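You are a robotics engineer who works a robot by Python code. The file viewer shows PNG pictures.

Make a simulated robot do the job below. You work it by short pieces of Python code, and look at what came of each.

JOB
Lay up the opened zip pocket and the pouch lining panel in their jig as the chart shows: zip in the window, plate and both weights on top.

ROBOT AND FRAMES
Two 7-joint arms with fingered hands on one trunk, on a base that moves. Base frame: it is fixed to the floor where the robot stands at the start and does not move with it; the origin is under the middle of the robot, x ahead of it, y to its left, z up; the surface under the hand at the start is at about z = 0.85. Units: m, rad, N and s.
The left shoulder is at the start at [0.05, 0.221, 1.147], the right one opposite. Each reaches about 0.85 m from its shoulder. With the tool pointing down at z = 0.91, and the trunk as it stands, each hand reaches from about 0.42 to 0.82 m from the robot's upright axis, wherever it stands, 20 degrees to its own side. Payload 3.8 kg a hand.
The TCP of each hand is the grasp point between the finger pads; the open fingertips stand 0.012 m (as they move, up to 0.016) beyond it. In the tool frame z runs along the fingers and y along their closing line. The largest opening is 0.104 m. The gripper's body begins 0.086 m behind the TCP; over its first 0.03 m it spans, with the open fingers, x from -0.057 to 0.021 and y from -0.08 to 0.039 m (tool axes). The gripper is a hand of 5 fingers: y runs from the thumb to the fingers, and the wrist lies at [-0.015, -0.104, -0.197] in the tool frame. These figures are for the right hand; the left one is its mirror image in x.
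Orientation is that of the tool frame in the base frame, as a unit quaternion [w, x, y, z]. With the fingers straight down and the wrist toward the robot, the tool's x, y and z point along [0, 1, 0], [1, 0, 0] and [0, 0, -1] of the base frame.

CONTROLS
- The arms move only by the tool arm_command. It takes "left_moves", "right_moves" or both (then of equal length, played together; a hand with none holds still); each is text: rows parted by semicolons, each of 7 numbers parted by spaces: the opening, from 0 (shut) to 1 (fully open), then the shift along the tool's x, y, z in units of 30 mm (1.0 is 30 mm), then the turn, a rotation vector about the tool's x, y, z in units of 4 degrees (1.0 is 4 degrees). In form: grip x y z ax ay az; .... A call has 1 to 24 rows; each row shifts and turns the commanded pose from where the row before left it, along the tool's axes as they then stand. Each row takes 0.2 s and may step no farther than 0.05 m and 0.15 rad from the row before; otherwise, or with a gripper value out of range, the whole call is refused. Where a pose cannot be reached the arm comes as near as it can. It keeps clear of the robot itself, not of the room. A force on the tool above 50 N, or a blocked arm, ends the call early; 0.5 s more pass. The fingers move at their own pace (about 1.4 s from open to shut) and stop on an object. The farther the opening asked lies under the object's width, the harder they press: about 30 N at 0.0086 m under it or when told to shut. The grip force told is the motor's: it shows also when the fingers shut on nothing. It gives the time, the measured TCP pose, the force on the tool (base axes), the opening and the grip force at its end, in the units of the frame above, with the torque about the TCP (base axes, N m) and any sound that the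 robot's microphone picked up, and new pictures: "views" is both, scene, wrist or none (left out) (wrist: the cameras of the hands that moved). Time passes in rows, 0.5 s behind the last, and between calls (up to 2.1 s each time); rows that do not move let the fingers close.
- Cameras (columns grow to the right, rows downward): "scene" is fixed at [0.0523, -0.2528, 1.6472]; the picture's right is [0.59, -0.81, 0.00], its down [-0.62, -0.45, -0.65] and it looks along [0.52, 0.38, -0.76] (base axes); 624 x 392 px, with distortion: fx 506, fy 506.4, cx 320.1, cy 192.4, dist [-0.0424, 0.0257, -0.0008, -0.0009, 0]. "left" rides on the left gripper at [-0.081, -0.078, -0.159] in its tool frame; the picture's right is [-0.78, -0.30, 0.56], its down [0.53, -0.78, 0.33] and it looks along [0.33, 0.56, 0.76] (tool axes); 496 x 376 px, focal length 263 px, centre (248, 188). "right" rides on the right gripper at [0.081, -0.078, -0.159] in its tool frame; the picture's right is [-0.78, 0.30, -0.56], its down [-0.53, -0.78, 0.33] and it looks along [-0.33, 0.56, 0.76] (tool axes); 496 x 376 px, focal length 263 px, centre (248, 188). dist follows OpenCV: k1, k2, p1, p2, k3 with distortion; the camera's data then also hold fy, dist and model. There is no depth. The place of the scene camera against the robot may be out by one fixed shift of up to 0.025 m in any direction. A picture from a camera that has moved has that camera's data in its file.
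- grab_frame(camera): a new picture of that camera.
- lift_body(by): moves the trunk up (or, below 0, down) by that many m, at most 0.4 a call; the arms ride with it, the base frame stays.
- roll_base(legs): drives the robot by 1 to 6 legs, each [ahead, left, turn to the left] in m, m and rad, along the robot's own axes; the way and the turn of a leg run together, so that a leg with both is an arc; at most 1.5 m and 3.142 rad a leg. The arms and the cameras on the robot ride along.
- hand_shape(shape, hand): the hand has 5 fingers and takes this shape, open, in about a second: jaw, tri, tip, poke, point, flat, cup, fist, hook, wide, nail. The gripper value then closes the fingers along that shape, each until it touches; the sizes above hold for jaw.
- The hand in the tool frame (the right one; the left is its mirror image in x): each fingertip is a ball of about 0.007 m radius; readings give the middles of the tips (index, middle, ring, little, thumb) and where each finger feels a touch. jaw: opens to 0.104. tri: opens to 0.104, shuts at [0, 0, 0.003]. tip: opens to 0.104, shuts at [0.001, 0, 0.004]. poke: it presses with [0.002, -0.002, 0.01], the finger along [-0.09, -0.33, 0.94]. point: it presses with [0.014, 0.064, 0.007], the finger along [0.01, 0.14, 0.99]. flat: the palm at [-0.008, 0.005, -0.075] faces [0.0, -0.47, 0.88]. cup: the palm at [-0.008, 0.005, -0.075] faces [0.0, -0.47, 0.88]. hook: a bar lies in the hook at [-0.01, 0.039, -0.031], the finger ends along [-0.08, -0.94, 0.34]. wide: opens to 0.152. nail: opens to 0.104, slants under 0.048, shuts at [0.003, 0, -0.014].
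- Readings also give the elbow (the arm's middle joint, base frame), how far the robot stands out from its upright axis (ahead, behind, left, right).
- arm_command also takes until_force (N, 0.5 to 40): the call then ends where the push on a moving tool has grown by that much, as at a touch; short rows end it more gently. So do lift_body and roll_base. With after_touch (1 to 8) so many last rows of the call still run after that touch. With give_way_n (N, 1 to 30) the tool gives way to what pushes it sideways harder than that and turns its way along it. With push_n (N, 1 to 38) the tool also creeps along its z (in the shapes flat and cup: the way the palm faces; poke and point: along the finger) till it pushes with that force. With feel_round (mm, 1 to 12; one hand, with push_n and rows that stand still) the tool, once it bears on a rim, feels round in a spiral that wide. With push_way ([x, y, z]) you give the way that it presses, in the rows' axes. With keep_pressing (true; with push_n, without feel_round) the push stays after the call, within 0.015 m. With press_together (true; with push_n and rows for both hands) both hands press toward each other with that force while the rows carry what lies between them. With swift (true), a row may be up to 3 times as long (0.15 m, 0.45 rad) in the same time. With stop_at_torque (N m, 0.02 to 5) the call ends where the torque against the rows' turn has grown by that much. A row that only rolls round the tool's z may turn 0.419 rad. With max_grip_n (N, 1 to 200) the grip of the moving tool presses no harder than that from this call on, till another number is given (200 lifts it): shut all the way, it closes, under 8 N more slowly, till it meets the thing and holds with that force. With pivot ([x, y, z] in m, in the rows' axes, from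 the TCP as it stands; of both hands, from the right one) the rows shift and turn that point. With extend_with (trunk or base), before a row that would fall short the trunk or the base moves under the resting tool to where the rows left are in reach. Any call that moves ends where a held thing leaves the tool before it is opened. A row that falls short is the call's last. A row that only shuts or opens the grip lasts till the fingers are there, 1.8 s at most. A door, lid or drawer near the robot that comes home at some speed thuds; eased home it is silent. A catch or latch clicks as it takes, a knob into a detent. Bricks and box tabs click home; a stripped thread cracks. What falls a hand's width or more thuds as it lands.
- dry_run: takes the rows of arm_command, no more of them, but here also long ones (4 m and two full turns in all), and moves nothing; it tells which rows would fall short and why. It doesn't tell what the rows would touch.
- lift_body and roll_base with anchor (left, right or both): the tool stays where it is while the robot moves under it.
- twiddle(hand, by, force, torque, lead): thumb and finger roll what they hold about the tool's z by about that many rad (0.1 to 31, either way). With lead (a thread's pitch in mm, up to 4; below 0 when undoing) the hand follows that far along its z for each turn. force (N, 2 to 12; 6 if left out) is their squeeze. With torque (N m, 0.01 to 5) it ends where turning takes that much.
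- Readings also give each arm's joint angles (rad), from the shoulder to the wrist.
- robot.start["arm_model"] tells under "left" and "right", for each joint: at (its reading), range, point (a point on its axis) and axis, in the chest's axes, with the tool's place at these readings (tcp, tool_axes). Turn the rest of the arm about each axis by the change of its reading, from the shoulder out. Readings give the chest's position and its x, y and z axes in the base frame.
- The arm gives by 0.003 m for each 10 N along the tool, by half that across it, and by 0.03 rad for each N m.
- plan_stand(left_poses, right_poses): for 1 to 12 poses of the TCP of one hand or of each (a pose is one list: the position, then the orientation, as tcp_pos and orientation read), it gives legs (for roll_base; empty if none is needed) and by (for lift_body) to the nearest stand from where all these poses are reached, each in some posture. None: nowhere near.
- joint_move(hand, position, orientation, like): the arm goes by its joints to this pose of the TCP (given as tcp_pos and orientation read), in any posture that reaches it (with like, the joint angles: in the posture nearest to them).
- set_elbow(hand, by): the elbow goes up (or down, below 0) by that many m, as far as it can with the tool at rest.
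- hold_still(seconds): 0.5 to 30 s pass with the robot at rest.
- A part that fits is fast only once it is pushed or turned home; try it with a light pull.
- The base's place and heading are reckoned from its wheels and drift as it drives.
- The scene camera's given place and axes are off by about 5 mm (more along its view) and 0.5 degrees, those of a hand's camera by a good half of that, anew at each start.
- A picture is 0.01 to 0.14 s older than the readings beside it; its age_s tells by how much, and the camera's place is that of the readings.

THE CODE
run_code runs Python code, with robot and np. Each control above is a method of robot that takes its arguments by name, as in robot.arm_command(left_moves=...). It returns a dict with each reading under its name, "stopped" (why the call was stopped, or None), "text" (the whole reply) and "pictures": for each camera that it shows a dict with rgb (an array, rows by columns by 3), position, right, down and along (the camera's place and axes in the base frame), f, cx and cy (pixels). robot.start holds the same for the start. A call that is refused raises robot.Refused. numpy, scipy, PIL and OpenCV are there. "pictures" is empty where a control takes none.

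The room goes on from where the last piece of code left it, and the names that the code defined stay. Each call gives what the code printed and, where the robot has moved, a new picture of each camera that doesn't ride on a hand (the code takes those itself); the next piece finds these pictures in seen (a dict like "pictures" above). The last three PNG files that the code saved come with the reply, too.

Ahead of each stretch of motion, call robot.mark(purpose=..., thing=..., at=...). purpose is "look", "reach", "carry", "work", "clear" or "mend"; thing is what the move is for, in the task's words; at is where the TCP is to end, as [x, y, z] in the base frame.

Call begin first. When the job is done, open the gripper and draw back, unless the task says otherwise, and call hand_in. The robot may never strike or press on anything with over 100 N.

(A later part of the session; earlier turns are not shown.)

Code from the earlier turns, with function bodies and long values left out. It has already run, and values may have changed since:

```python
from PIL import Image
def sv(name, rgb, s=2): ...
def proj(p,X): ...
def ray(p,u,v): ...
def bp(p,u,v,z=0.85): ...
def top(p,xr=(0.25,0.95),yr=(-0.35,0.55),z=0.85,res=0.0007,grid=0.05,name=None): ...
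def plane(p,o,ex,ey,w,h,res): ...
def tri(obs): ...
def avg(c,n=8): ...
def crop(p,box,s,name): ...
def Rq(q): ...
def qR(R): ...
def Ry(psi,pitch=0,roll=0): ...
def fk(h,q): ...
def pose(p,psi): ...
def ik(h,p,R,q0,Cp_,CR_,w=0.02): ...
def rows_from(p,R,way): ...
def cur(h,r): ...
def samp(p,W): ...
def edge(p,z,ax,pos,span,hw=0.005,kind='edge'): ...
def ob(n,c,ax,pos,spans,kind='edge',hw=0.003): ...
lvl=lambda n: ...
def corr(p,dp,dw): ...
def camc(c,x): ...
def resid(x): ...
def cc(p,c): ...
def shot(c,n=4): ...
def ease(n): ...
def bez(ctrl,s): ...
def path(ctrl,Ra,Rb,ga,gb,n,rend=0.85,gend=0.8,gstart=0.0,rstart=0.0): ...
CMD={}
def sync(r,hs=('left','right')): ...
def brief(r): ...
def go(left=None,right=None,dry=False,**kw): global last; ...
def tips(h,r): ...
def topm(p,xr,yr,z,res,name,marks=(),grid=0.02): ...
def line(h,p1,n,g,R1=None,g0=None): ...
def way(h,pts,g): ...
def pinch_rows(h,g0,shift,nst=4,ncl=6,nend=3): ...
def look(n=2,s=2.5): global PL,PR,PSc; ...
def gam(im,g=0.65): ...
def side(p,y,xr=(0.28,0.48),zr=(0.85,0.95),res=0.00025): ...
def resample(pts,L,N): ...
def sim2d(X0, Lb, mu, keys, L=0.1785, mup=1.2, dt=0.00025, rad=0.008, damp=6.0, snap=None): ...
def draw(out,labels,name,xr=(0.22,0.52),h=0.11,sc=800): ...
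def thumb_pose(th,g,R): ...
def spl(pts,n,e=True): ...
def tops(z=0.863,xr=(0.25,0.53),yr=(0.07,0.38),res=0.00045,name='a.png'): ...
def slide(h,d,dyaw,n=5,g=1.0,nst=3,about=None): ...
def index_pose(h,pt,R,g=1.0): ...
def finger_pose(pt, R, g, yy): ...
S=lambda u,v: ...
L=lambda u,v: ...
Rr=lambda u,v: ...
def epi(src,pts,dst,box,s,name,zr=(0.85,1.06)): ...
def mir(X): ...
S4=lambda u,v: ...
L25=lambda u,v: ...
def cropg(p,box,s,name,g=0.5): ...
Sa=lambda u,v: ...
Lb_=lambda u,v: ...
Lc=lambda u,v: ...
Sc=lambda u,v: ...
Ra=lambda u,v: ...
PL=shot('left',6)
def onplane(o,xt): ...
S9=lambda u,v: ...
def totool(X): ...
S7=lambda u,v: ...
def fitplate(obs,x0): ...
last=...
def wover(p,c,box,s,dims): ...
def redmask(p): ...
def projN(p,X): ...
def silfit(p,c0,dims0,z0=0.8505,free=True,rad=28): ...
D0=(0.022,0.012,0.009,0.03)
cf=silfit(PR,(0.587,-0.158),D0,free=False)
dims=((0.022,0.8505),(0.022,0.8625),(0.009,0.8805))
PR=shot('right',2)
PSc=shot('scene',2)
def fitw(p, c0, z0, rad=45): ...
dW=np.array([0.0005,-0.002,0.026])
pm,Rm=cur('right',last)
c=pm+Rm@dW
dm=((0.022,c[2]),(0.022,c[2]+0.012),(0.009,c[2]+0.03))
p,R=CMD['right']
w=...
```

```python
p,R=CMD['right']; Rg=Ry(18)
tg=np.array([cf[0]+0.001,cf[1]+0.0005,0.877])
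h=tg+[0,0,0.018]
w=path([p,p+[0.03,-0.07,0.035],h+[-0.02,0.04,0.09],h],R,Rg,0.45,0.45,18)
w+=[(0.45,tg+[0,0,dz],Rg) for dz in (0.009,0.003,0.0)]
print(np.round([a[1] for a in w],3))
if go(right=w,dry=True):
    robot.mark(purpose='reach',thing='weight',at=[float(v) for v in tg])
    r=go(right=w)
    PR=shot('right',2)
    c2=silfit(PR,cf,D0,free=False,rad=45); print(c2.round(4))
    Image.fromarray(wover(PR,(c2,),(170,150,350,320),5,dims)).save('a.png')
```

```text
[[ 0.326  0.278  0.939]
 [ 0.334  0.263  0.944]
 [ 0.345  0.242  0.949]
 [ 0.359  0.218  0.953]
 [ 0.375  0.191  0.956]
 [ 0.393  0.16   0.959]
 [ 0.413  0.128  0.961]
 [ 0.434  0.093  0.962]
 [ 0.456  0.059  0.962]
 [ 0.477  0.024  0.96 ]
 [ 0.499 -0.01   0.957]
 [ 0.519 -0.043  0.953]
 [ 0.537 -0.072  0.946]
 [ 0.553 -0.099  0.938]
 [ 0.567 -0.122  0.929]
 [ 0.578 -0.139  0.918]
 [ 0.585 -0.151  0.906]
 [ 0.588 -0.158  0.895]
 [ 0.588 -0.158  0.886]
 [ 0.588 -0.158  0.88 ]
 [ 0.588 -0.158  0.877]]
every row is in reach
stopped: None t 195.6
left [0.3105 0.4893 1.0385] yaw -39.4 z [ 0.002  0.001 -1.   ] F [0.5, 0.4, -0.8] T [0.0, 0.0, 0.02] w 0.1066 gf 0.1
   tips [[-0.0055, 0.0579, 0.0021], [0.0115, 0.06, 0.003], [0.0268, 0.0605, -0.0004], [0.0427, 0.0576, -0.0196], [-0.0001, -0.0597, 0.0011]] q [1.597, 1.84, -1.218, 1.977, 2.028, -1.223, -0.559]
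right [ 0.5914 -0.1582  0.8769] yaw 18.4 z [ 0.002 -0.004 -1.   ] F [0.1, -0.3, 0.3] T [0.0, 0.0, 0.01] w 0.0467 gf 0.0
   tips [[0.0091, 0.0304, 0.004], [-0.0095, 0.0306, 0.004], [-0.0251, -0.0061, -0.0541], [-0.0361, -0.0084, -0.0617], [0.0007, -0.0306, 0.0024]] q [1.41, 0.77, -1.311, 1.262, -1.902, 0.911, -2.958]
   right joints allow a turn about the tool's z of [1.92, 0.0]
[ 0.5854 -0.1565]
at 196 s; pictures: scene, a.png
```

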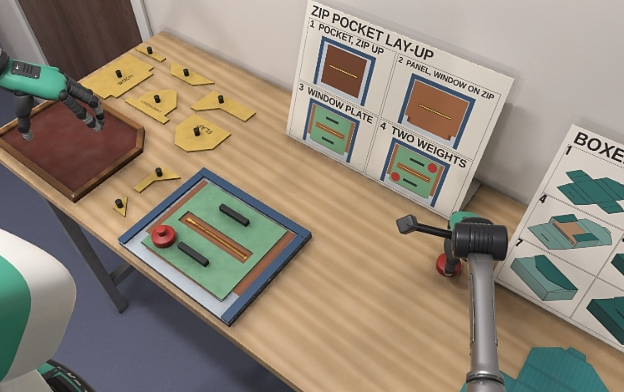

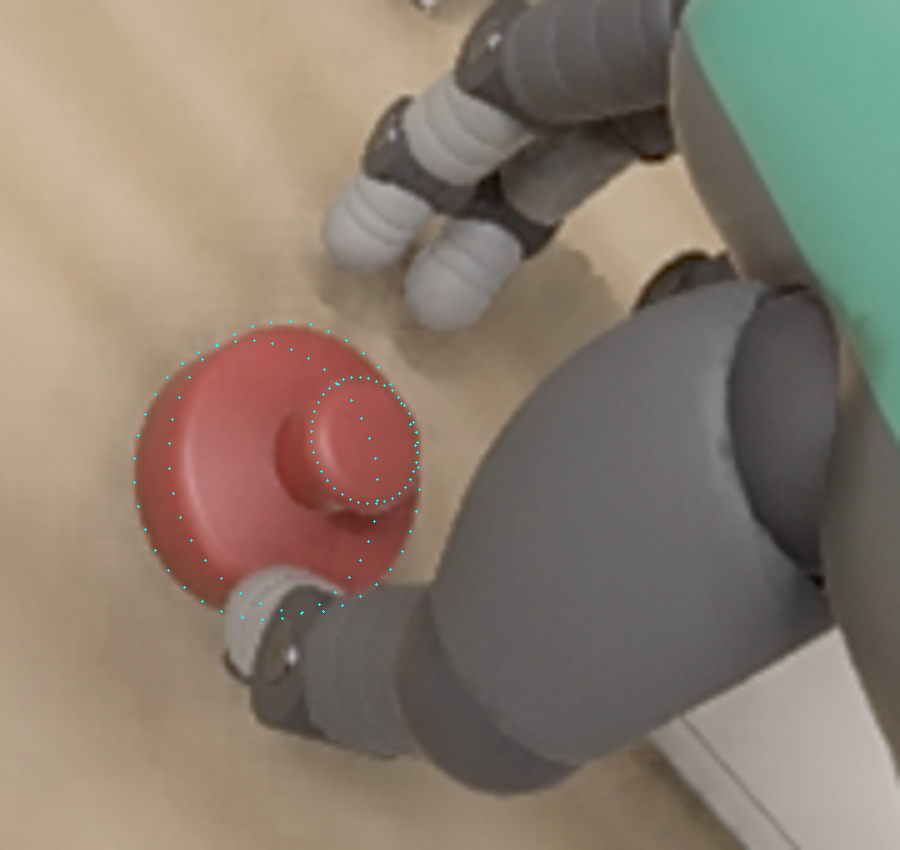

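```python
p,R=CMD['right']; q=p+[-0.004,0.002,0.0]
r=go(right=[(0.36,p+[-0.0025,0.0012,0],R),(0.27,q,R),(0.0,q,R),(0.0,q,R)],max_grip_n=9)
if 0.003<r['right_gripper_width']<0.022 and r['right_grasp_force']>6:
    w=[(0.0,q+np.array(d),R) for d in ((0,0,0.005),(0,0.0005,0.012),(-0.001,0.002,0.021),(-0.003,0.006,0.03))]
    robot.mark(purpose='carry',thing='weight',at=[0.4375,0.151,0.893])
    r=go(right=w)
PR=shot('right',2); PSc=shot('scene',2)
pm,Rm=cur('right',r); c=pm+Rm@dW
Image.fromarray(wover(PR,(c[:2],),(180,130,360,320),5,((0.022,c[2]),(0.022,c[2]+0.012),(0.009,c[2]+0.03)))).save('a.png')
cropg(PSc,(410,215,490,295),10,'b.png',0.7)
```

```text
stopped: None t 197.8
left [0.3104 0.4895 1.0384] yaw -39.4 z [ 0.002  0.001 -1.   ] F [0.4, -0.2, 0.2] T [-0.02, -0.02, 0.0] w 0.1066 gf 0.0
   tips [[-0.0055, 0.0579, 0.0021], [0.0115, 0.06, 0.003], [0.0268, 0.0605, -0.0004], [0.0427, 0.0576, -0.0196], [-0.0001, -0.0597, 0.0011]] q [1.597, 1.84, -1.218, 1.977, 2.028, -1.223, -0.559]
right [ 0.5887 -0.1546  0.8807] yaw 18.4 z [ 0.006 -0.002 -1.   ] F [0.6, 0.3, 2.2] T [0.02, -0.01, 0.03] w 0.011 gf 0.0
   tips [[0.0091, 0.0081, 0.0036], [-0.0082, 0.0083, 0.0035], [-0.0251, -0.0061, -0.0541], [-0.0361, -0.0084, -0.0617], [-0.0006, -0.0216, 0.003]] q [1.412, 0.78, -1.311, 1.286, -1.911, 0.915, -2.941]
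   left_mean force [-0.2, -0.33, -0.41]
   right_mean force [1.24, 0.54, 2.38]
   right_touch [None, [-0.0053, 0.0053, 0.0099], None, None, [-0.001, -0.0132, 0.0031]]
   right joints allow a turn about the tool's z of [1.92, 0.0]
at 198 s; pictures: scene, a.png, b.png
```

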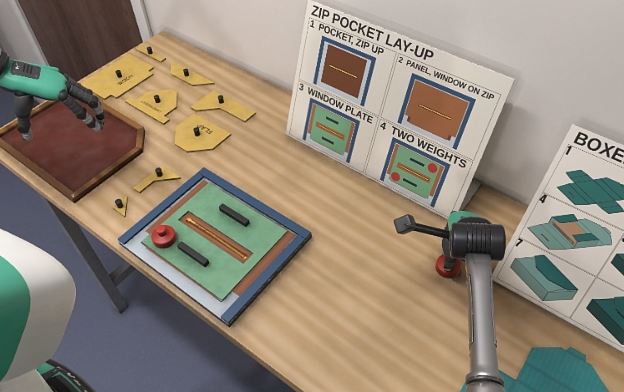

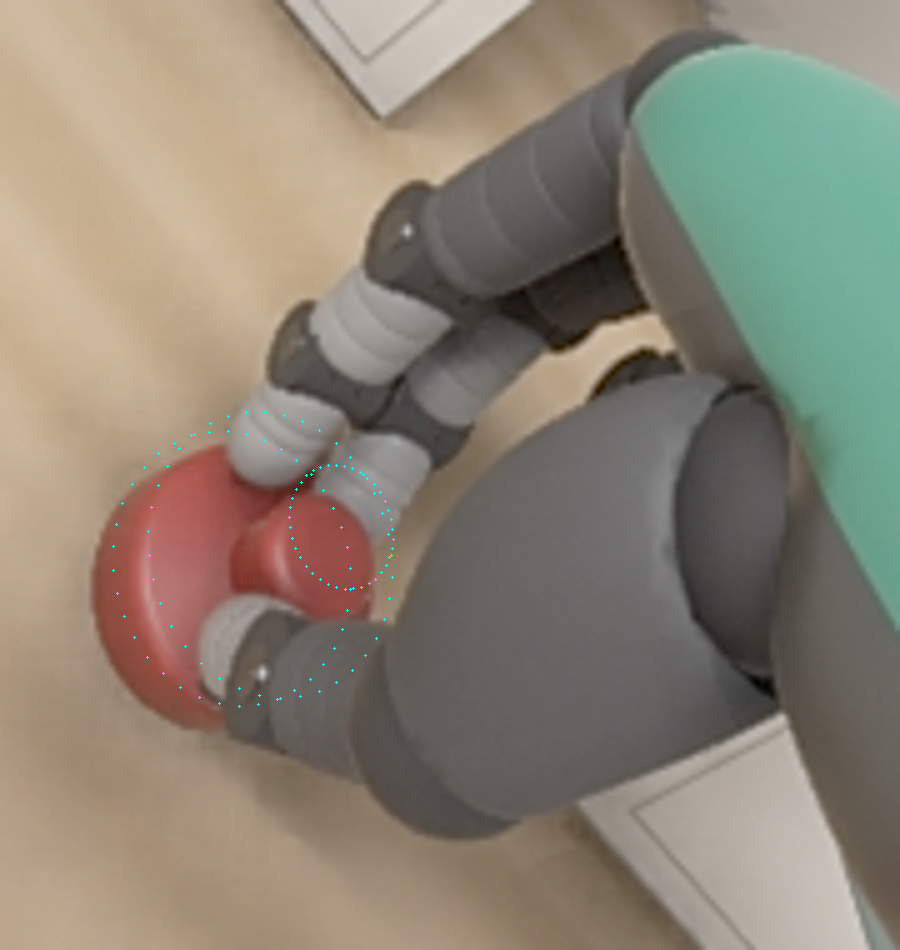

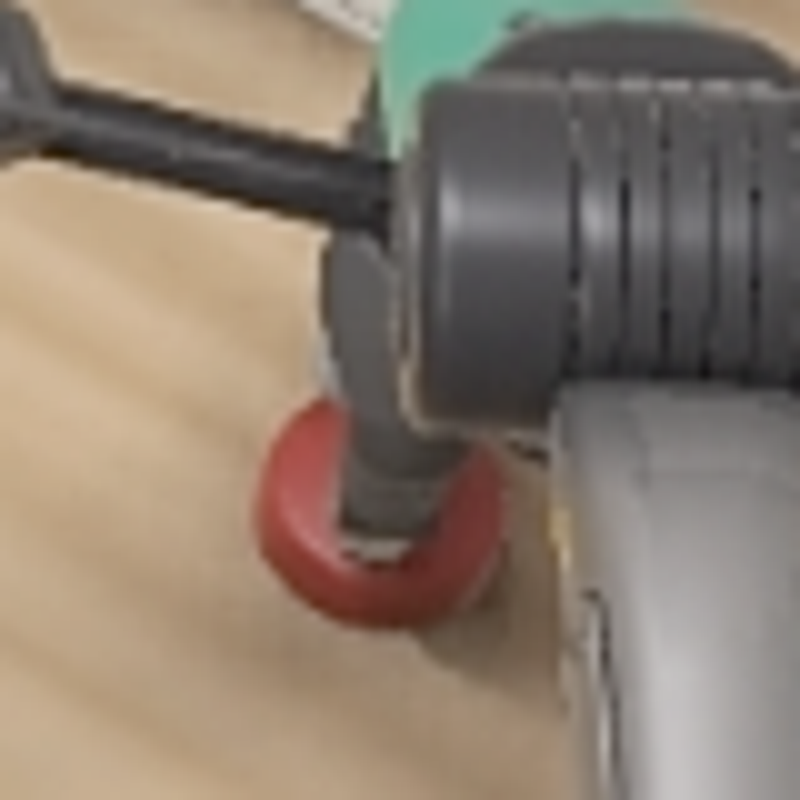

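```python
p,R=CMD['right']; pm,Rm=cur('right',last); off=pm-p; print(off)
off=np.array([0.0015,0.001,0.001])
tg=np.array([0.586,-0.1565,0.858])-off
robot.mark(purpose='mend',thing='weight',at=[0.586,-0.1565,0.862])
w=[(0.3,p,R),(0.5,p+(tg-p)*[0.5,0.5,0],R),(0.66,p+(tg-p)*[1,1,0.1],R)]+[(0.66,p+(tg-p)*[1,1,s],R) for s in (0.25,0.45,0.65,0.82,1.0)]
r=go(right=w,until_force=2.0)
print(np.round(tips('right',r),4))
PR=shot('right',2)
c2=silfit(PR,c2,D0,free=False,rad=45); print(c2.round(4))
Image.fromarray(wover(PR,(c2,),(170,150,350,320),5,dims)).save('a.png')
```

```text
[0.00420303 0.00137322 0.0037    ]
stopped: stopped in row 8 (right hand): the force on the tool changed by as much as was asked; the commanded pose now lies on the row's line, as far along as the tool got t 200.9
left [0.3107 0.4893 1.0384] yaw -39.4 z [-0.001  0.002 -1.   ] F [0.7, 0.1, 0.6] T [0.01, -0.03, -0.02] w 0.1066 gf 0.1
   tips [[-0.0055, 0.0579, 0.0021], [0.0115, 0.06, 0.003], [0.0268, 0.0605, -0.0004], [0.0427, 0.0576, -0.0196], [-0.0001, -0.0597, 0.0011]] q [1.597, 1.84, -1.218, 1.977, 2.028, -1.223, -0.559]
right [ 0.5864 -0.1552  0.8609] yaw 18.4 z [ 0.003 -0.002 -1.   ] F [0.3, -0.1, 0.3] T [0.02, 0.0, 0.02] w 0.0675 gf 0.0
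   tips [[0.0092, 0.0407, 0.0042], [-0.0081, 0.0411, 0.004], [-0.0251, -0.0061, -0.0541], [-0.0361, -0.0084, -0.0617], [-0.0007, -0.0422, 0.0033]] q [1.386, 0.773, -1.319, 1.271, -1.92, 0.885, -2.944]
   right joints allow a turn about the tool's z of [1.92, 0.0]
   stopped in row 8 (right hand) the force on the tool changed by as much as was asked; the commanded pose now lies on the row's line, as far along as the tool got
[[ 0.6221 -0.1336  0.8568]
 [ 0.628  -0.1499  0.857 ]
 [ 0.5884 -0.1808  0.9151]
 [ 0.5896 -0.192   0.9227]
 [ 0.5466 -0.1692  0.8575]]
[ 0.5839 -0.1565]
at 201 s; pictures: scene, a.png
```

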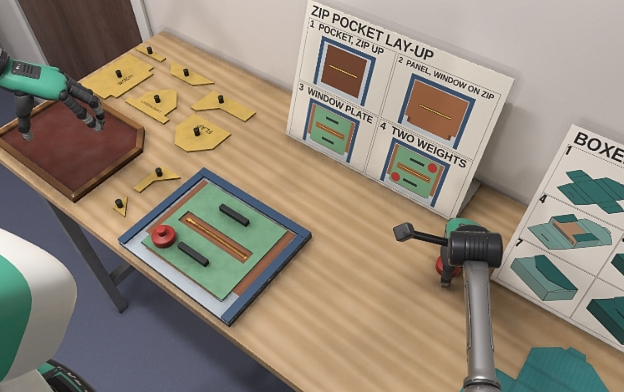

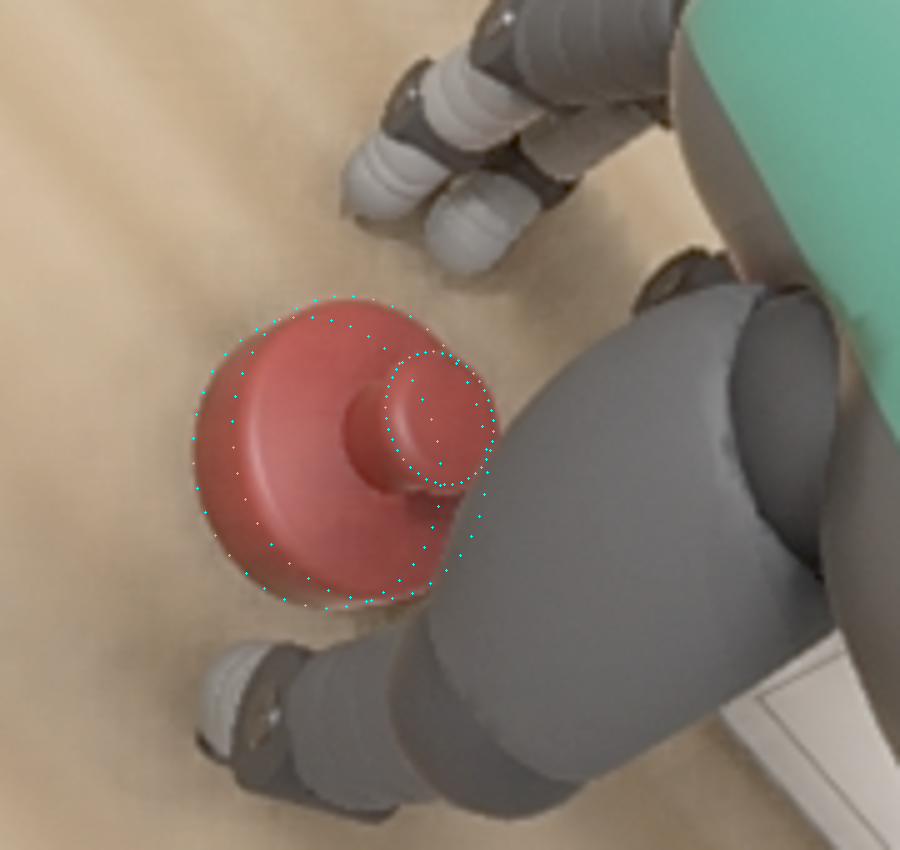

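```python
p,R=CMD['right']; R=Ry(18); q=p+[-0.0015,-0.001,0.001]
r=go(right=[(0.66,q,R),(0.55,q,R),(0.0,q,R),(0.0,q,R)],max_grip_n=15)
print(np.round(tips('right',r),4))
if 0.03<r['right_gripper_width']<0.05 and r['right_grasp_force']>10:
    w=[(0.0,q+np.array(d),R) for d in ((0,0,0.005),(0,0.0005,0.012),(-0.001,0.002,0.021),(-0.003,0.006,0.03))]
    robot.mark(purpose='carry',thing='weight',at=[0.4375,0.151,0.878])
    r=go(right=w)
PR=shot('right',2); PSc=shot('scene',2)
pm,Rm=cur('right',r); dW2=np.array([0,-0.0007,0.012]); c=pm+Rm@dW2
Image.fromarray(wover(PR,(c[:2],),(180,130,360,320),5,((0.022,c[2]),(0.022,c[2]+0.012),(0.009,c[2]+0.03)))).save('a.png')
cropg(PSc,(410,215,490,295),10,'b.png',0.7)
```

```text
stopped: None t 203.4
left [0.3106 0.4893 1.0385] yaw -39.4 z [ 0.002  0.001 -1.   ] F [0.5, 0.6, 0.6] T [-0.02, 0.01, -0.02] w 0.1066 gf 0.1
   tips [[-0.0055, 0.0579, 0.0021], [0.0115, 0.06, 0.003], [0.0268, 0.0605, -0.0004], [0.0427, 0.0576, -0.0196], [-0.0001, -0.0597, 0.0011]] q [1.597, 1.84, -1.218, 1.977, 2.028, -1.223, -0.559]
right [ 0.586  -0.1557  0.8621] yaw 17.8 z [ 0.002 -0.001 -1.   ] F [0.6, 0.5, 0.6] T [-0.02, 0.01, 0.0] w 0.035 gf 14.5
   tips [[0.0093, 0.0229, 0.004], [-0.0074, 0.0238, 0.0041], [-0.025, -0.0072, -0.0624], [-0.0357, -0.0082, -0.067], [0.0001, -0.0281, 0.0024]] q [1.386, 0.782, -1.319, 1.285, -1.929, 0.887, -2.925]
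   left_mean force [0.04, 0.07, 0.02]
   right_mean force [0.01, -0.07, 0.15]
   right_touch [[0.0085, 0.0177, 0.004], [-0.007, 0.0182, 0.004], None, None, [0.0, -0.0235, 0.0025]]
   right joints allow a turn about the tool's z of [1.92, 0.0]
[[ 0.605  -0.1398  0.8581]
 [ 0.6109 -0.1555  0.858 ]
 [ 0.5867 -0.1816  0.9245]
 [ 0.589  -0.1921  0.9291]
 [ 0.5592 -0.1642  0.8597]]
stopped: None t 204.6
left [0.3107 0.4893 1.0385] yaw -39.4 z [ 0.002  0.001 -1.   ] F [-0.3, -0.1, -0.4] T [0.02, 0.01, 0.0] w 0.1066 gf 0.0
   tips [[-0.0055, 0.0579, 0.0021], [0.0115, 0.06, 0.003], [0.0268, 0.0605, -0.0004], [0.0427, 0.0576, -0.0196], [-0.0001, -0.0597, 0.0011]] q [1.597, 1.84, -1.218, 1.977, 2.028, -1.223, -0.559]
right [ 0.5815 -0.1523  0.893 ] yaw 17.8 z [ 0.002 -0.001 -1.   ] F [0.7, -0.7, -1.6] T [-0.01, 0.02, 0.04] w 0.0349 gf 14.7
   tips [[0.0093, 0.0229, 0.004], [-0.0074, 0.0238, 0.0041], [-0.025, -0.0045, -0.0649], [-0.0372, -0.005, -0.0716], [0.0001, -0.0281, 0.0024]] q [1.428, 0.799, -1.306, 1.335, -1.923, 0.949, -2.899]
   right_touch [[0.0071, 0.0175, 0.0045], [-0.0069, 0.0193, 0.0044], None, None, [-0.0007, -0.0229, 0.0034]]
   right joints allow a turn about the tool's z of [1.92, 0.0]
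at 205 s; pictures: scene, a.png, b.png
```

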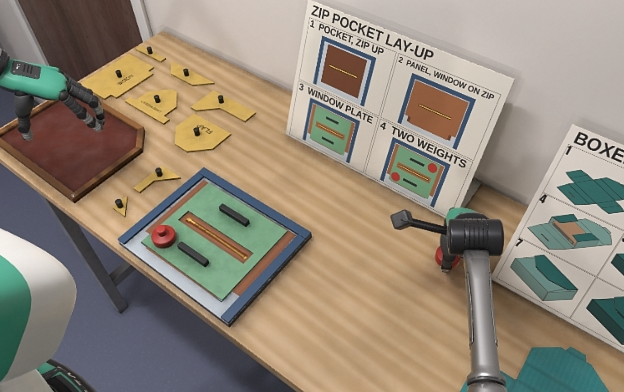

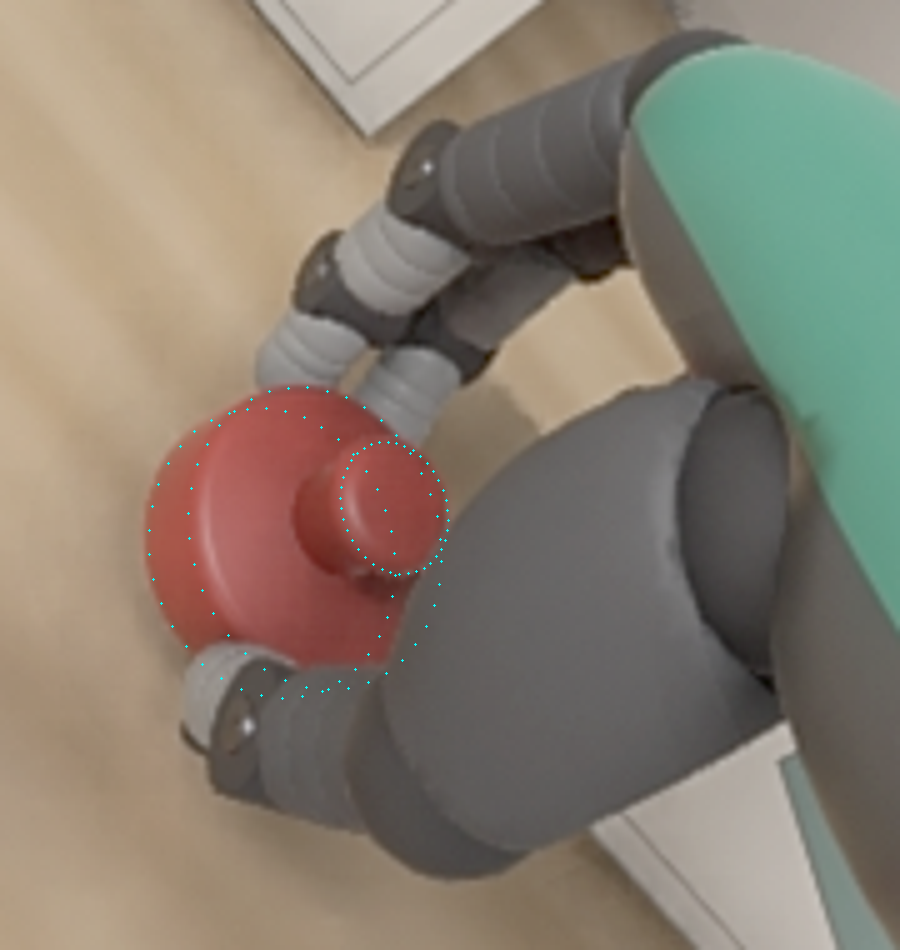

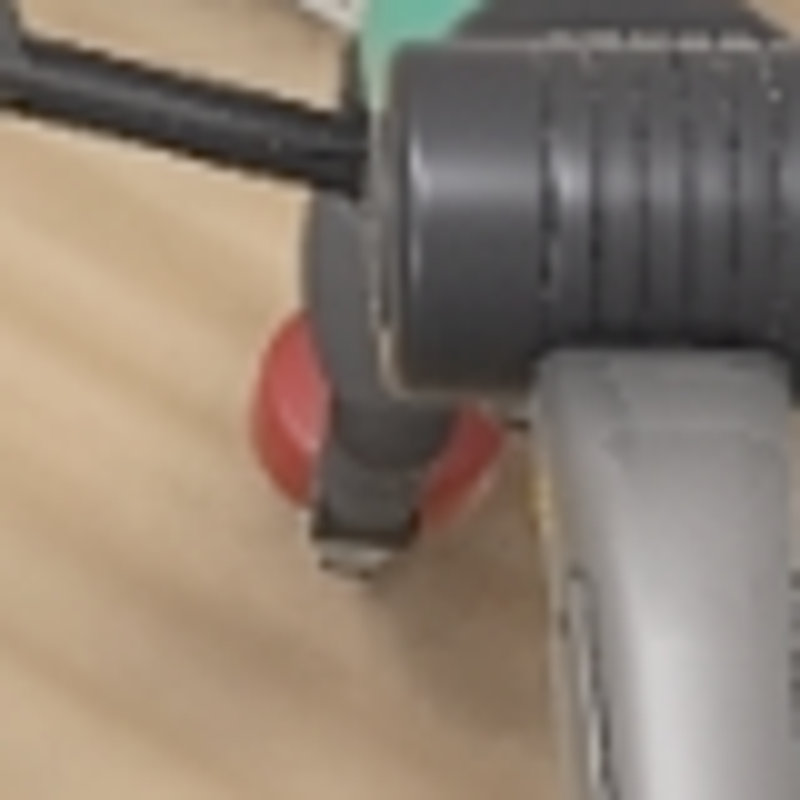

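```python
p,R=CMD['right']; off=np.array([0.001,0.001,0.0005])
Rt=Ry(45)
tg=np.array([0.4365,0.1515,0.8655+0.012])-Rt@dW2-off
w=path([p,p+[-0.02,0.05,0.03],tg+[0.02,-0.045,0.045],tg],R,Rt,0,0,14,rend=0.9)
print(np.round([a[1] for a in w],3))
if go(right=w,dry=True):
    robot.mark(purpose='carry',thing='weight',at=[float(tg[0]),float(tg[1]),0.878])
    r=go(right=w)
    look(2)
    pm,Rm=cur('right',last); c=pm+Rm@dW2; print(c.round(4))
    dm=((0.022,c[2]),(0.022,c[2]+0.012),(0.009,c[2]+0.03))
    Image.fromarray(wover(PL,(c[:2],),(300,0,390,80),10,dm)).save('a.png')
    a=topm(PR,(0.38,0.51),(0.07,0.22),0.8655,0.0002,None); Image.fromarray(a).save('c.png')
```

```text
[[ 0.578 -0.141  0.897]
 [ 0.571 -0.126  0.902]
 [ 0.562 -0.107  0.907]
 [ 0.551 -0.083  0.911]
 [ 0.538 -0.057  0.915]
 [ 0.524 -0.028  0.917]
 [ 0.509  0.002  0.919]
 [ 0.494  0.032  0.918]
 [ 0.48   0.06   0.917]
 [ 0.467  0.087  0.914]
 [ 0.456  0.11   0.909]
 [ 0.446  0.129  0.903]
 [ 0.44   0.143  0.896]
 [ 0.436  0.151  0.889]]
every row is in reach
stopped: None t 208.0
left [0.3101 0.4896 1.0394] yaw -39.4 z [ 0.002  0.001 -1.   ] F [-0.4, -0.3, 1.4] T [0.0, 0.03, -0.01] w 0.1066 gf 0.0
   tips [[-0.0055, 0.0579, 0.0021], [0.0115, 0.06, 0.003], [0.0268, 0.0605, -0.0004], [0.0427, 0.0576, -0.0196], [-0.0001, -0.0597, 0.0011]] q [1.597, 1.84, -1.218, 1.977, 2.028, -1.223, -0.559]
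right [0.4341 0.1498 0.8888] yaw 45.0 z [-0.001  0.003 -1.   ] F [0.1, 0.8, -2.3] T [0.04, -0.01, -0.01] w 0.035 gf 15.6
   tips [[0.0099, 0.0227, 0.0045], [-0.0084, 0.0224, 0.0041], [-0.025, -0.0045, -0.0649], [-0.0372, -0.005, -0.0716], [0.0013, -0.0271, 0.0033]] q [1.428, 0.421, -1.421, 1.684, -2.129, 1.051, -2.616]
   right_touch [[0.0082, 0.0188, 0.0034], [-0.0065, 0.0193, 0.0041], None, None, [0.0009, -0.0229, 0.0029]]
   right joints allow a turn about the tool's z of [2.443, -0.175]
[0.4336 0.1493 0.8768]
at 208 s; pictures: scene, b.png, a.png, c.png
```

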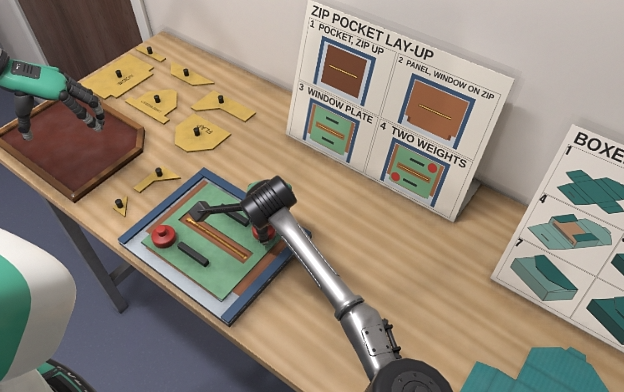

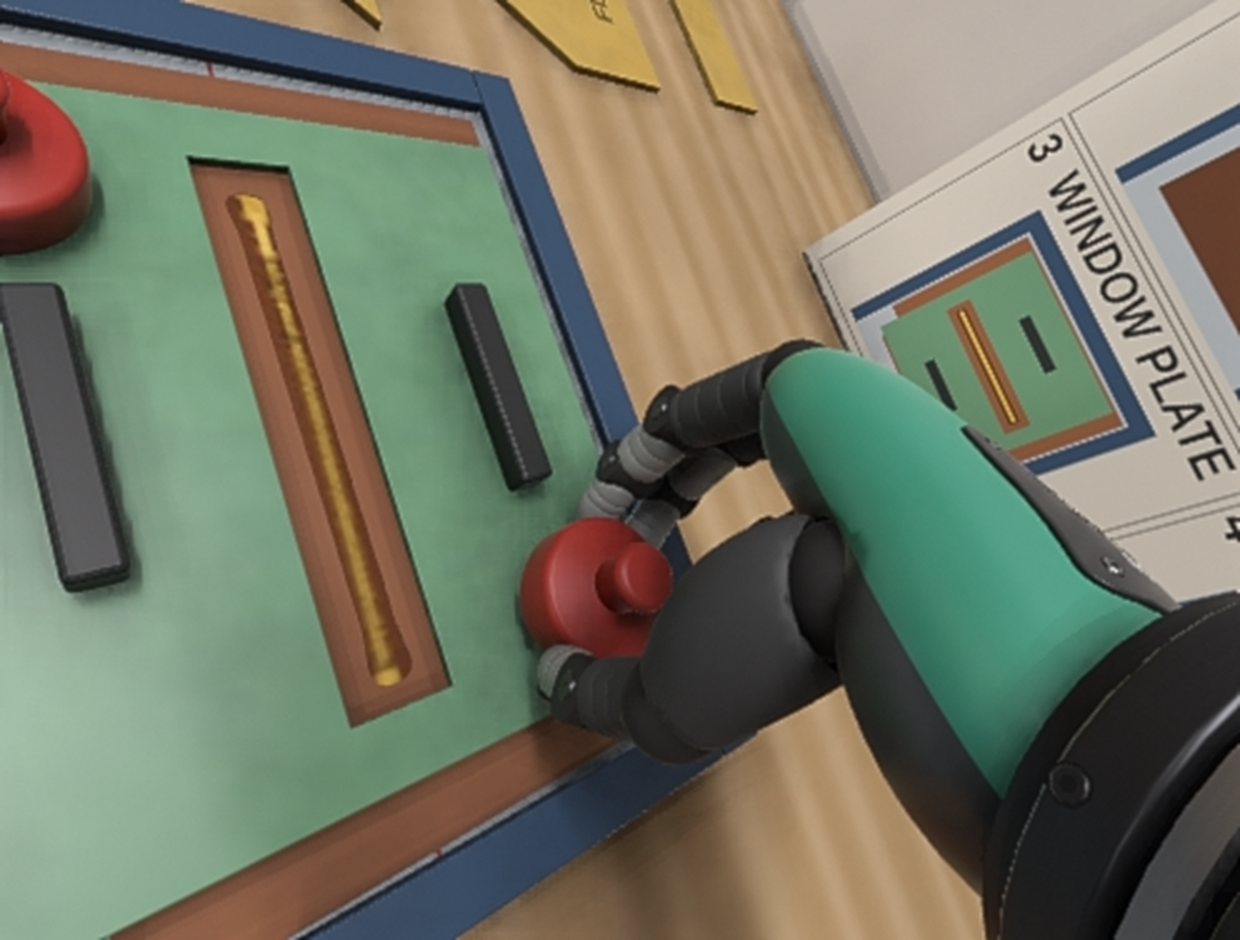

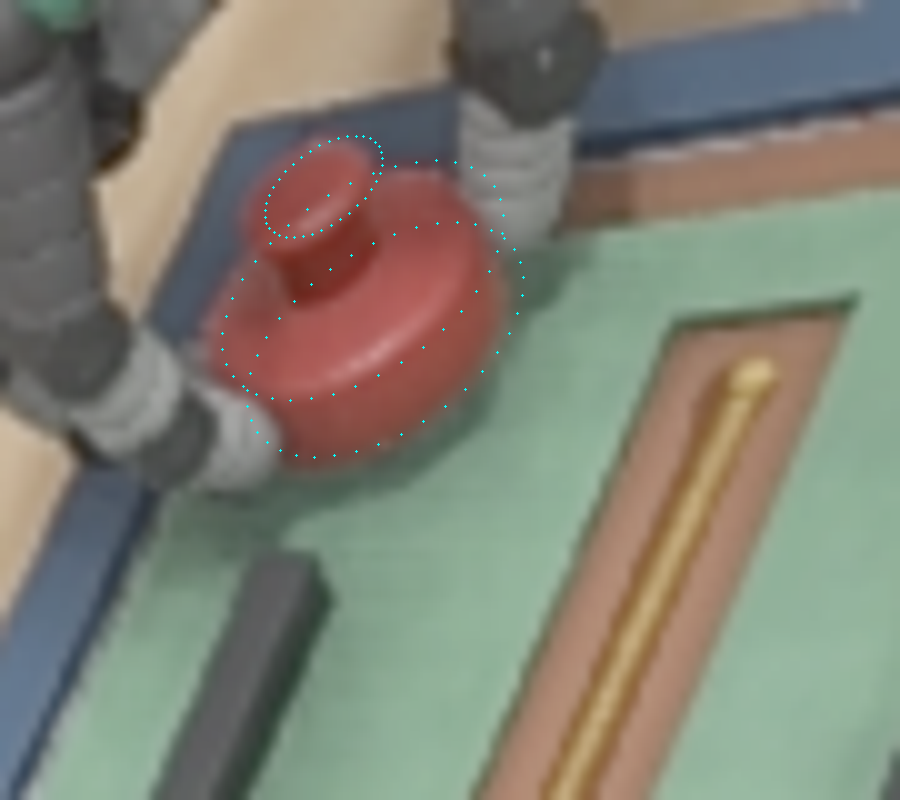

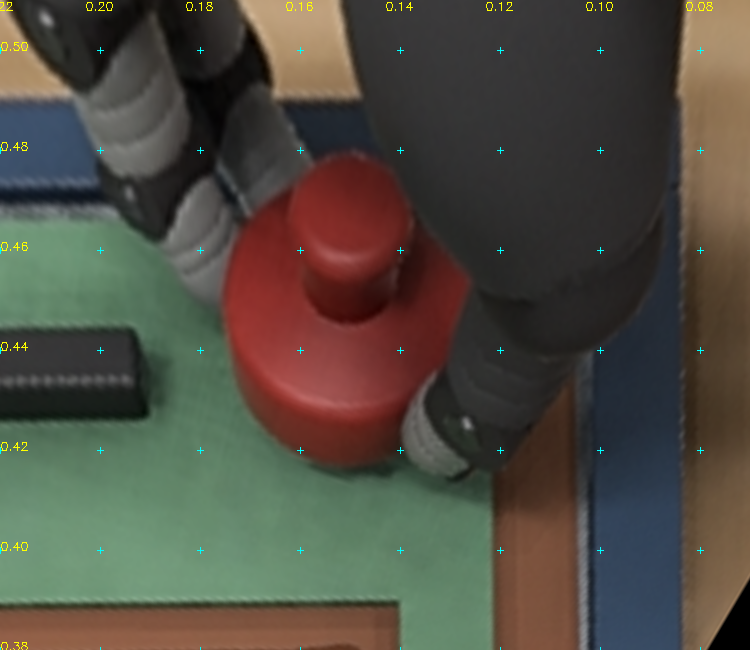

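```python
p,R=CMD['right']
w=[(0.0,p+np.array(d),R) for d in ((0.0008,0.0006,-0.004),(0.0012,0.001,-0.0075),(0.0012,0.001,-0.0105),(0.0012,0.001,-0.013),(0.0012,0.001,-0.0155),(0.0012,0.001,-0.018))]
r=go(right=w,until_force=3.0)
look(2)
cropg(PL,(300,0,390,80),10,'a.png',0.6)
a=topm(PR,(0.38,0.51),(0.07,0.22),0.8655,0.0002,None); Image.fromarray(a).save('c.png')
```

```text
stopped: stopped in row 5 (right hand): the force on the tool changed by as much as was asked; the commanded pose now lies on the row's line, as far along as the tool got t 209.5
left [0.31   0.4895 1.0394] yaw -39.4 z [-0.001  0.002 -1.   ] F [-0.1, 0.1, -0.5] T [-0.02, 0.01, -0.01] w 0.1066 gf 0.0
   tips [[-0.0055, 0.0579, 0.0021], [0.0115, 0.06, 0.003], [0.0268, 0.0605, -0.0004], [0.0427, 0.0576, -0.0196], [-0.0001, -0.0597, 0.0011]] q [1.597, 1.84, -1.218, 1.977, 2.028, -1.223, -0.559]
right [0.4369 0.1513 0.8806] yaw 45.0 z [-0.002  0.005 -1.   ] F [-0.6, 0.8, -0.6] T [-0.06, -0.03, -0.04] w 0.035 gf 15.1
   tips [[0.0102, 0.0226, 0.0036], [-0.0084, 0.0224, 0.0041], [-0.025, -0.0045, -0.0649], [-0.0372, -0.005, -0.0716], [0.0013, -0.0271, 0.0033]] q [1.415, 0.414, -1.431, 1.667, -2.14, 1.033, -2.62]
   right_touch [[0.0083, 0.0184, 0.0041], [-0.0069, 0.0192, 0.0043], None, None, [0.0009, -0.0228, 0.003]]
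   right joints allow a turn about the tool's z of [2.269, -0.175]
   stopped in row 5 (right hand) the force on the tool changed by as much as was asked; the commanded pose now lies on the row's line, as far along as the tool got
at 210 s; pictures: scene, b.png, a.png, c.png
```

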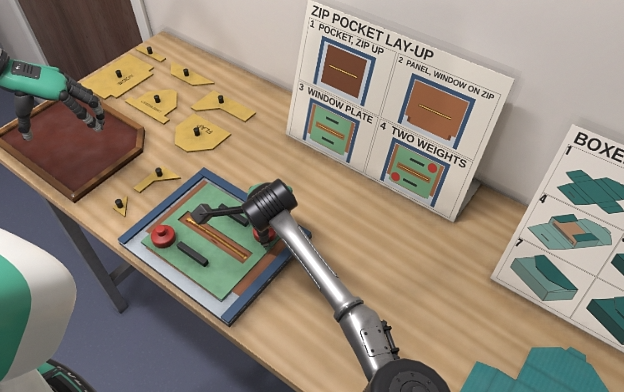

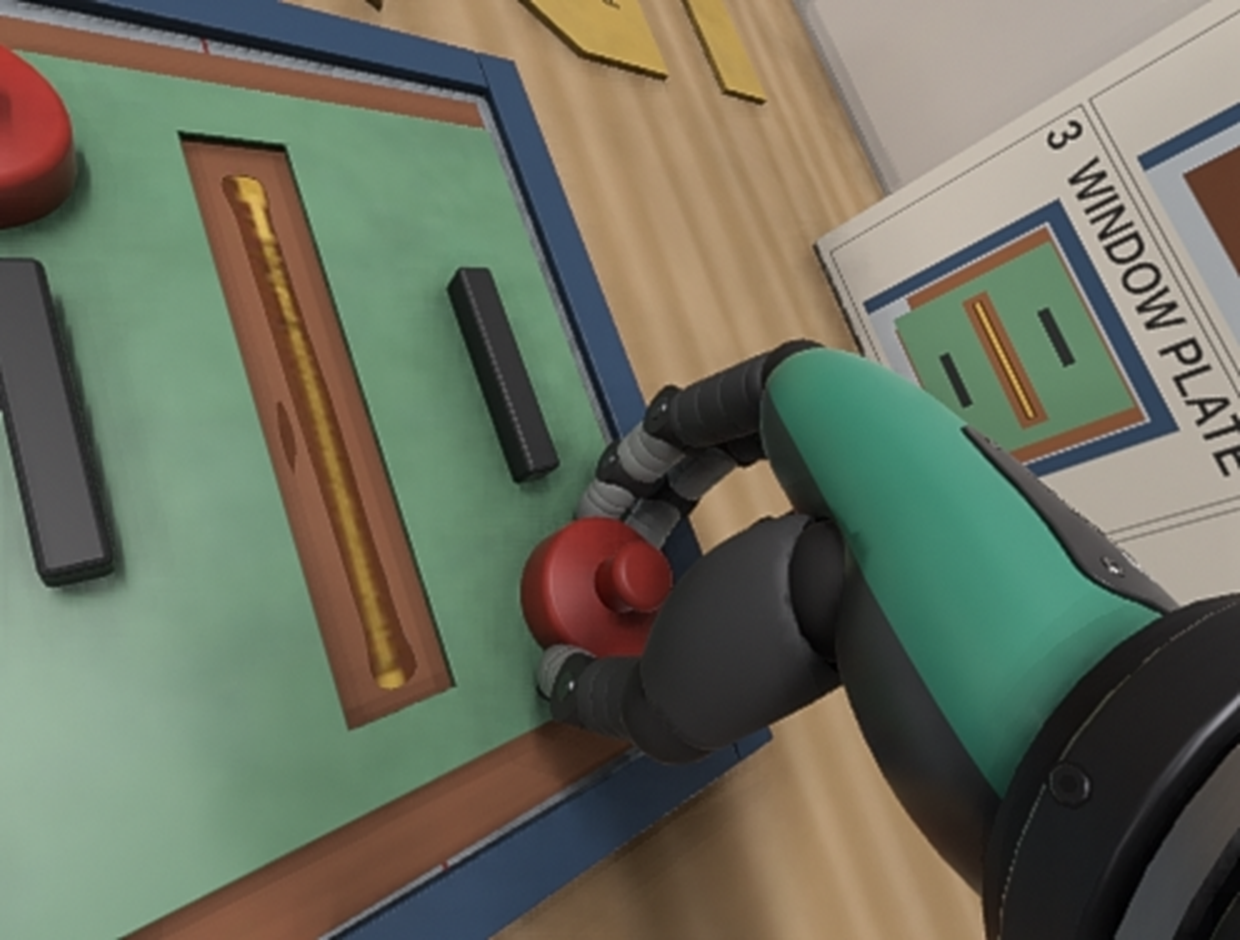

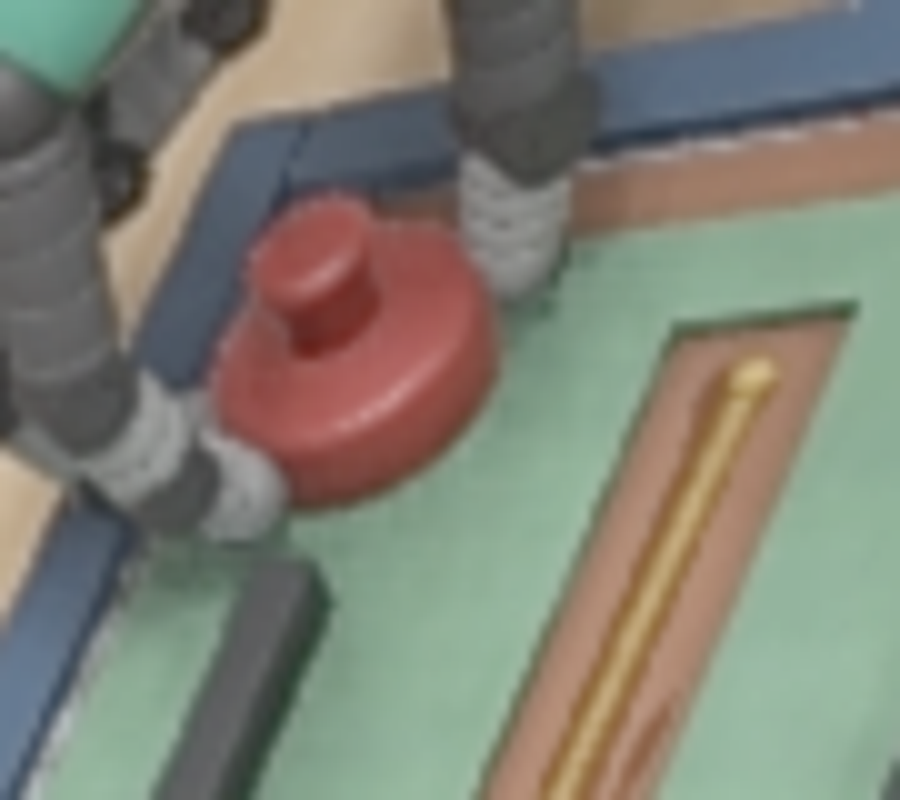

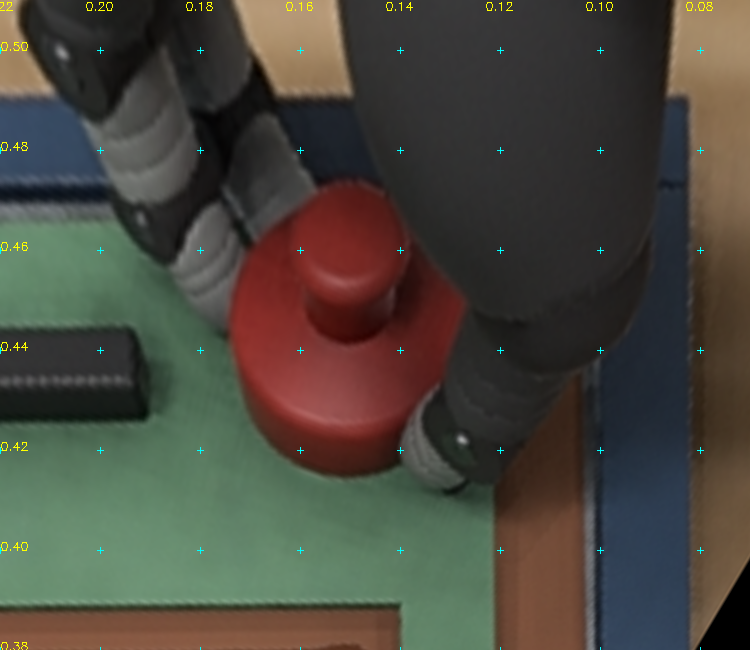

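```python
p,R=CMD['right']
w=[(0.54,p+[0,0,0.0005],R),(0.55,p+[0,0,0.005],R),(0.58,p+[0,0,0.015],R),(0.62,p+[0,0,0.03],R)]
p1=p+[0,0,0.03]; tg=np.array([0.37,-0.14,1.03])
w+=path([p1,p1+[0,0,0.09],tg+[0.02,0.1,0.0],tg],R,Ry(18),0.62,1.0,12,rstart=0.1)
if go(right=w,dry=True):
    robot.mark(purpose='clear',thing='weight',at=[float(v) for v in tg])
    r=go(right=w)
    look(6)
    a=topm(PL,(0.26,0.51),(0.07,0.38),0.8645,0.0004,None); b=topm(PSc,(0.26,0.51),(0.07,0.38),0.8645,0.0004,None)
    Image.fromarray(np.hstack([a,b])).save('b.png')
```

```text
every row is in reach
stopped: None t 214.2
left [0.3098 0.4894 1.0396] yaw -39.4 z [ 0.002  0.001 -1.   ] F [0.4, 0.4, 0.8] T [-0.04, -0.04, 0.0] w 0.1066 gf 0.1
   tips [[-0.0055, 0.0579, 0.0021], [0.0115, 0.06, 0.003], [0.0268, 0.0605, -0.0004], [0.0427, 0.0576, -0.0196], [-0.0001, -0.0597, 0.0011]] q [1.597, 1.84, -1.218, 1.977, 2.028, -1.223, -0.559]
right [ 0.3718 -0.1385  1.0315] yaw 18.0 z [ 0.002 -0.001 -1.   ] F [-1.0, 0.0, -0.2] T [-0.01, 0.01, -0.02] w 0.1034 gf 0.1
   tips [[0.009, 0.0573, 0.0031], [-0.0088, 0.0592, 0.0038], [-0.0251, -0.0072, -0.0558], [-0.0361, -0.0079, -0.0625], [0.0001, -0.0597, 0.0008]] q [1.532, 1.339, -1.114, 2.255, -1.792, 1.283, -2.52]
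   right joints allow a turn about the tool's z of [5.76, -0.349]
at 214 s; pictures: scene, a.png, c.png, b.png
```

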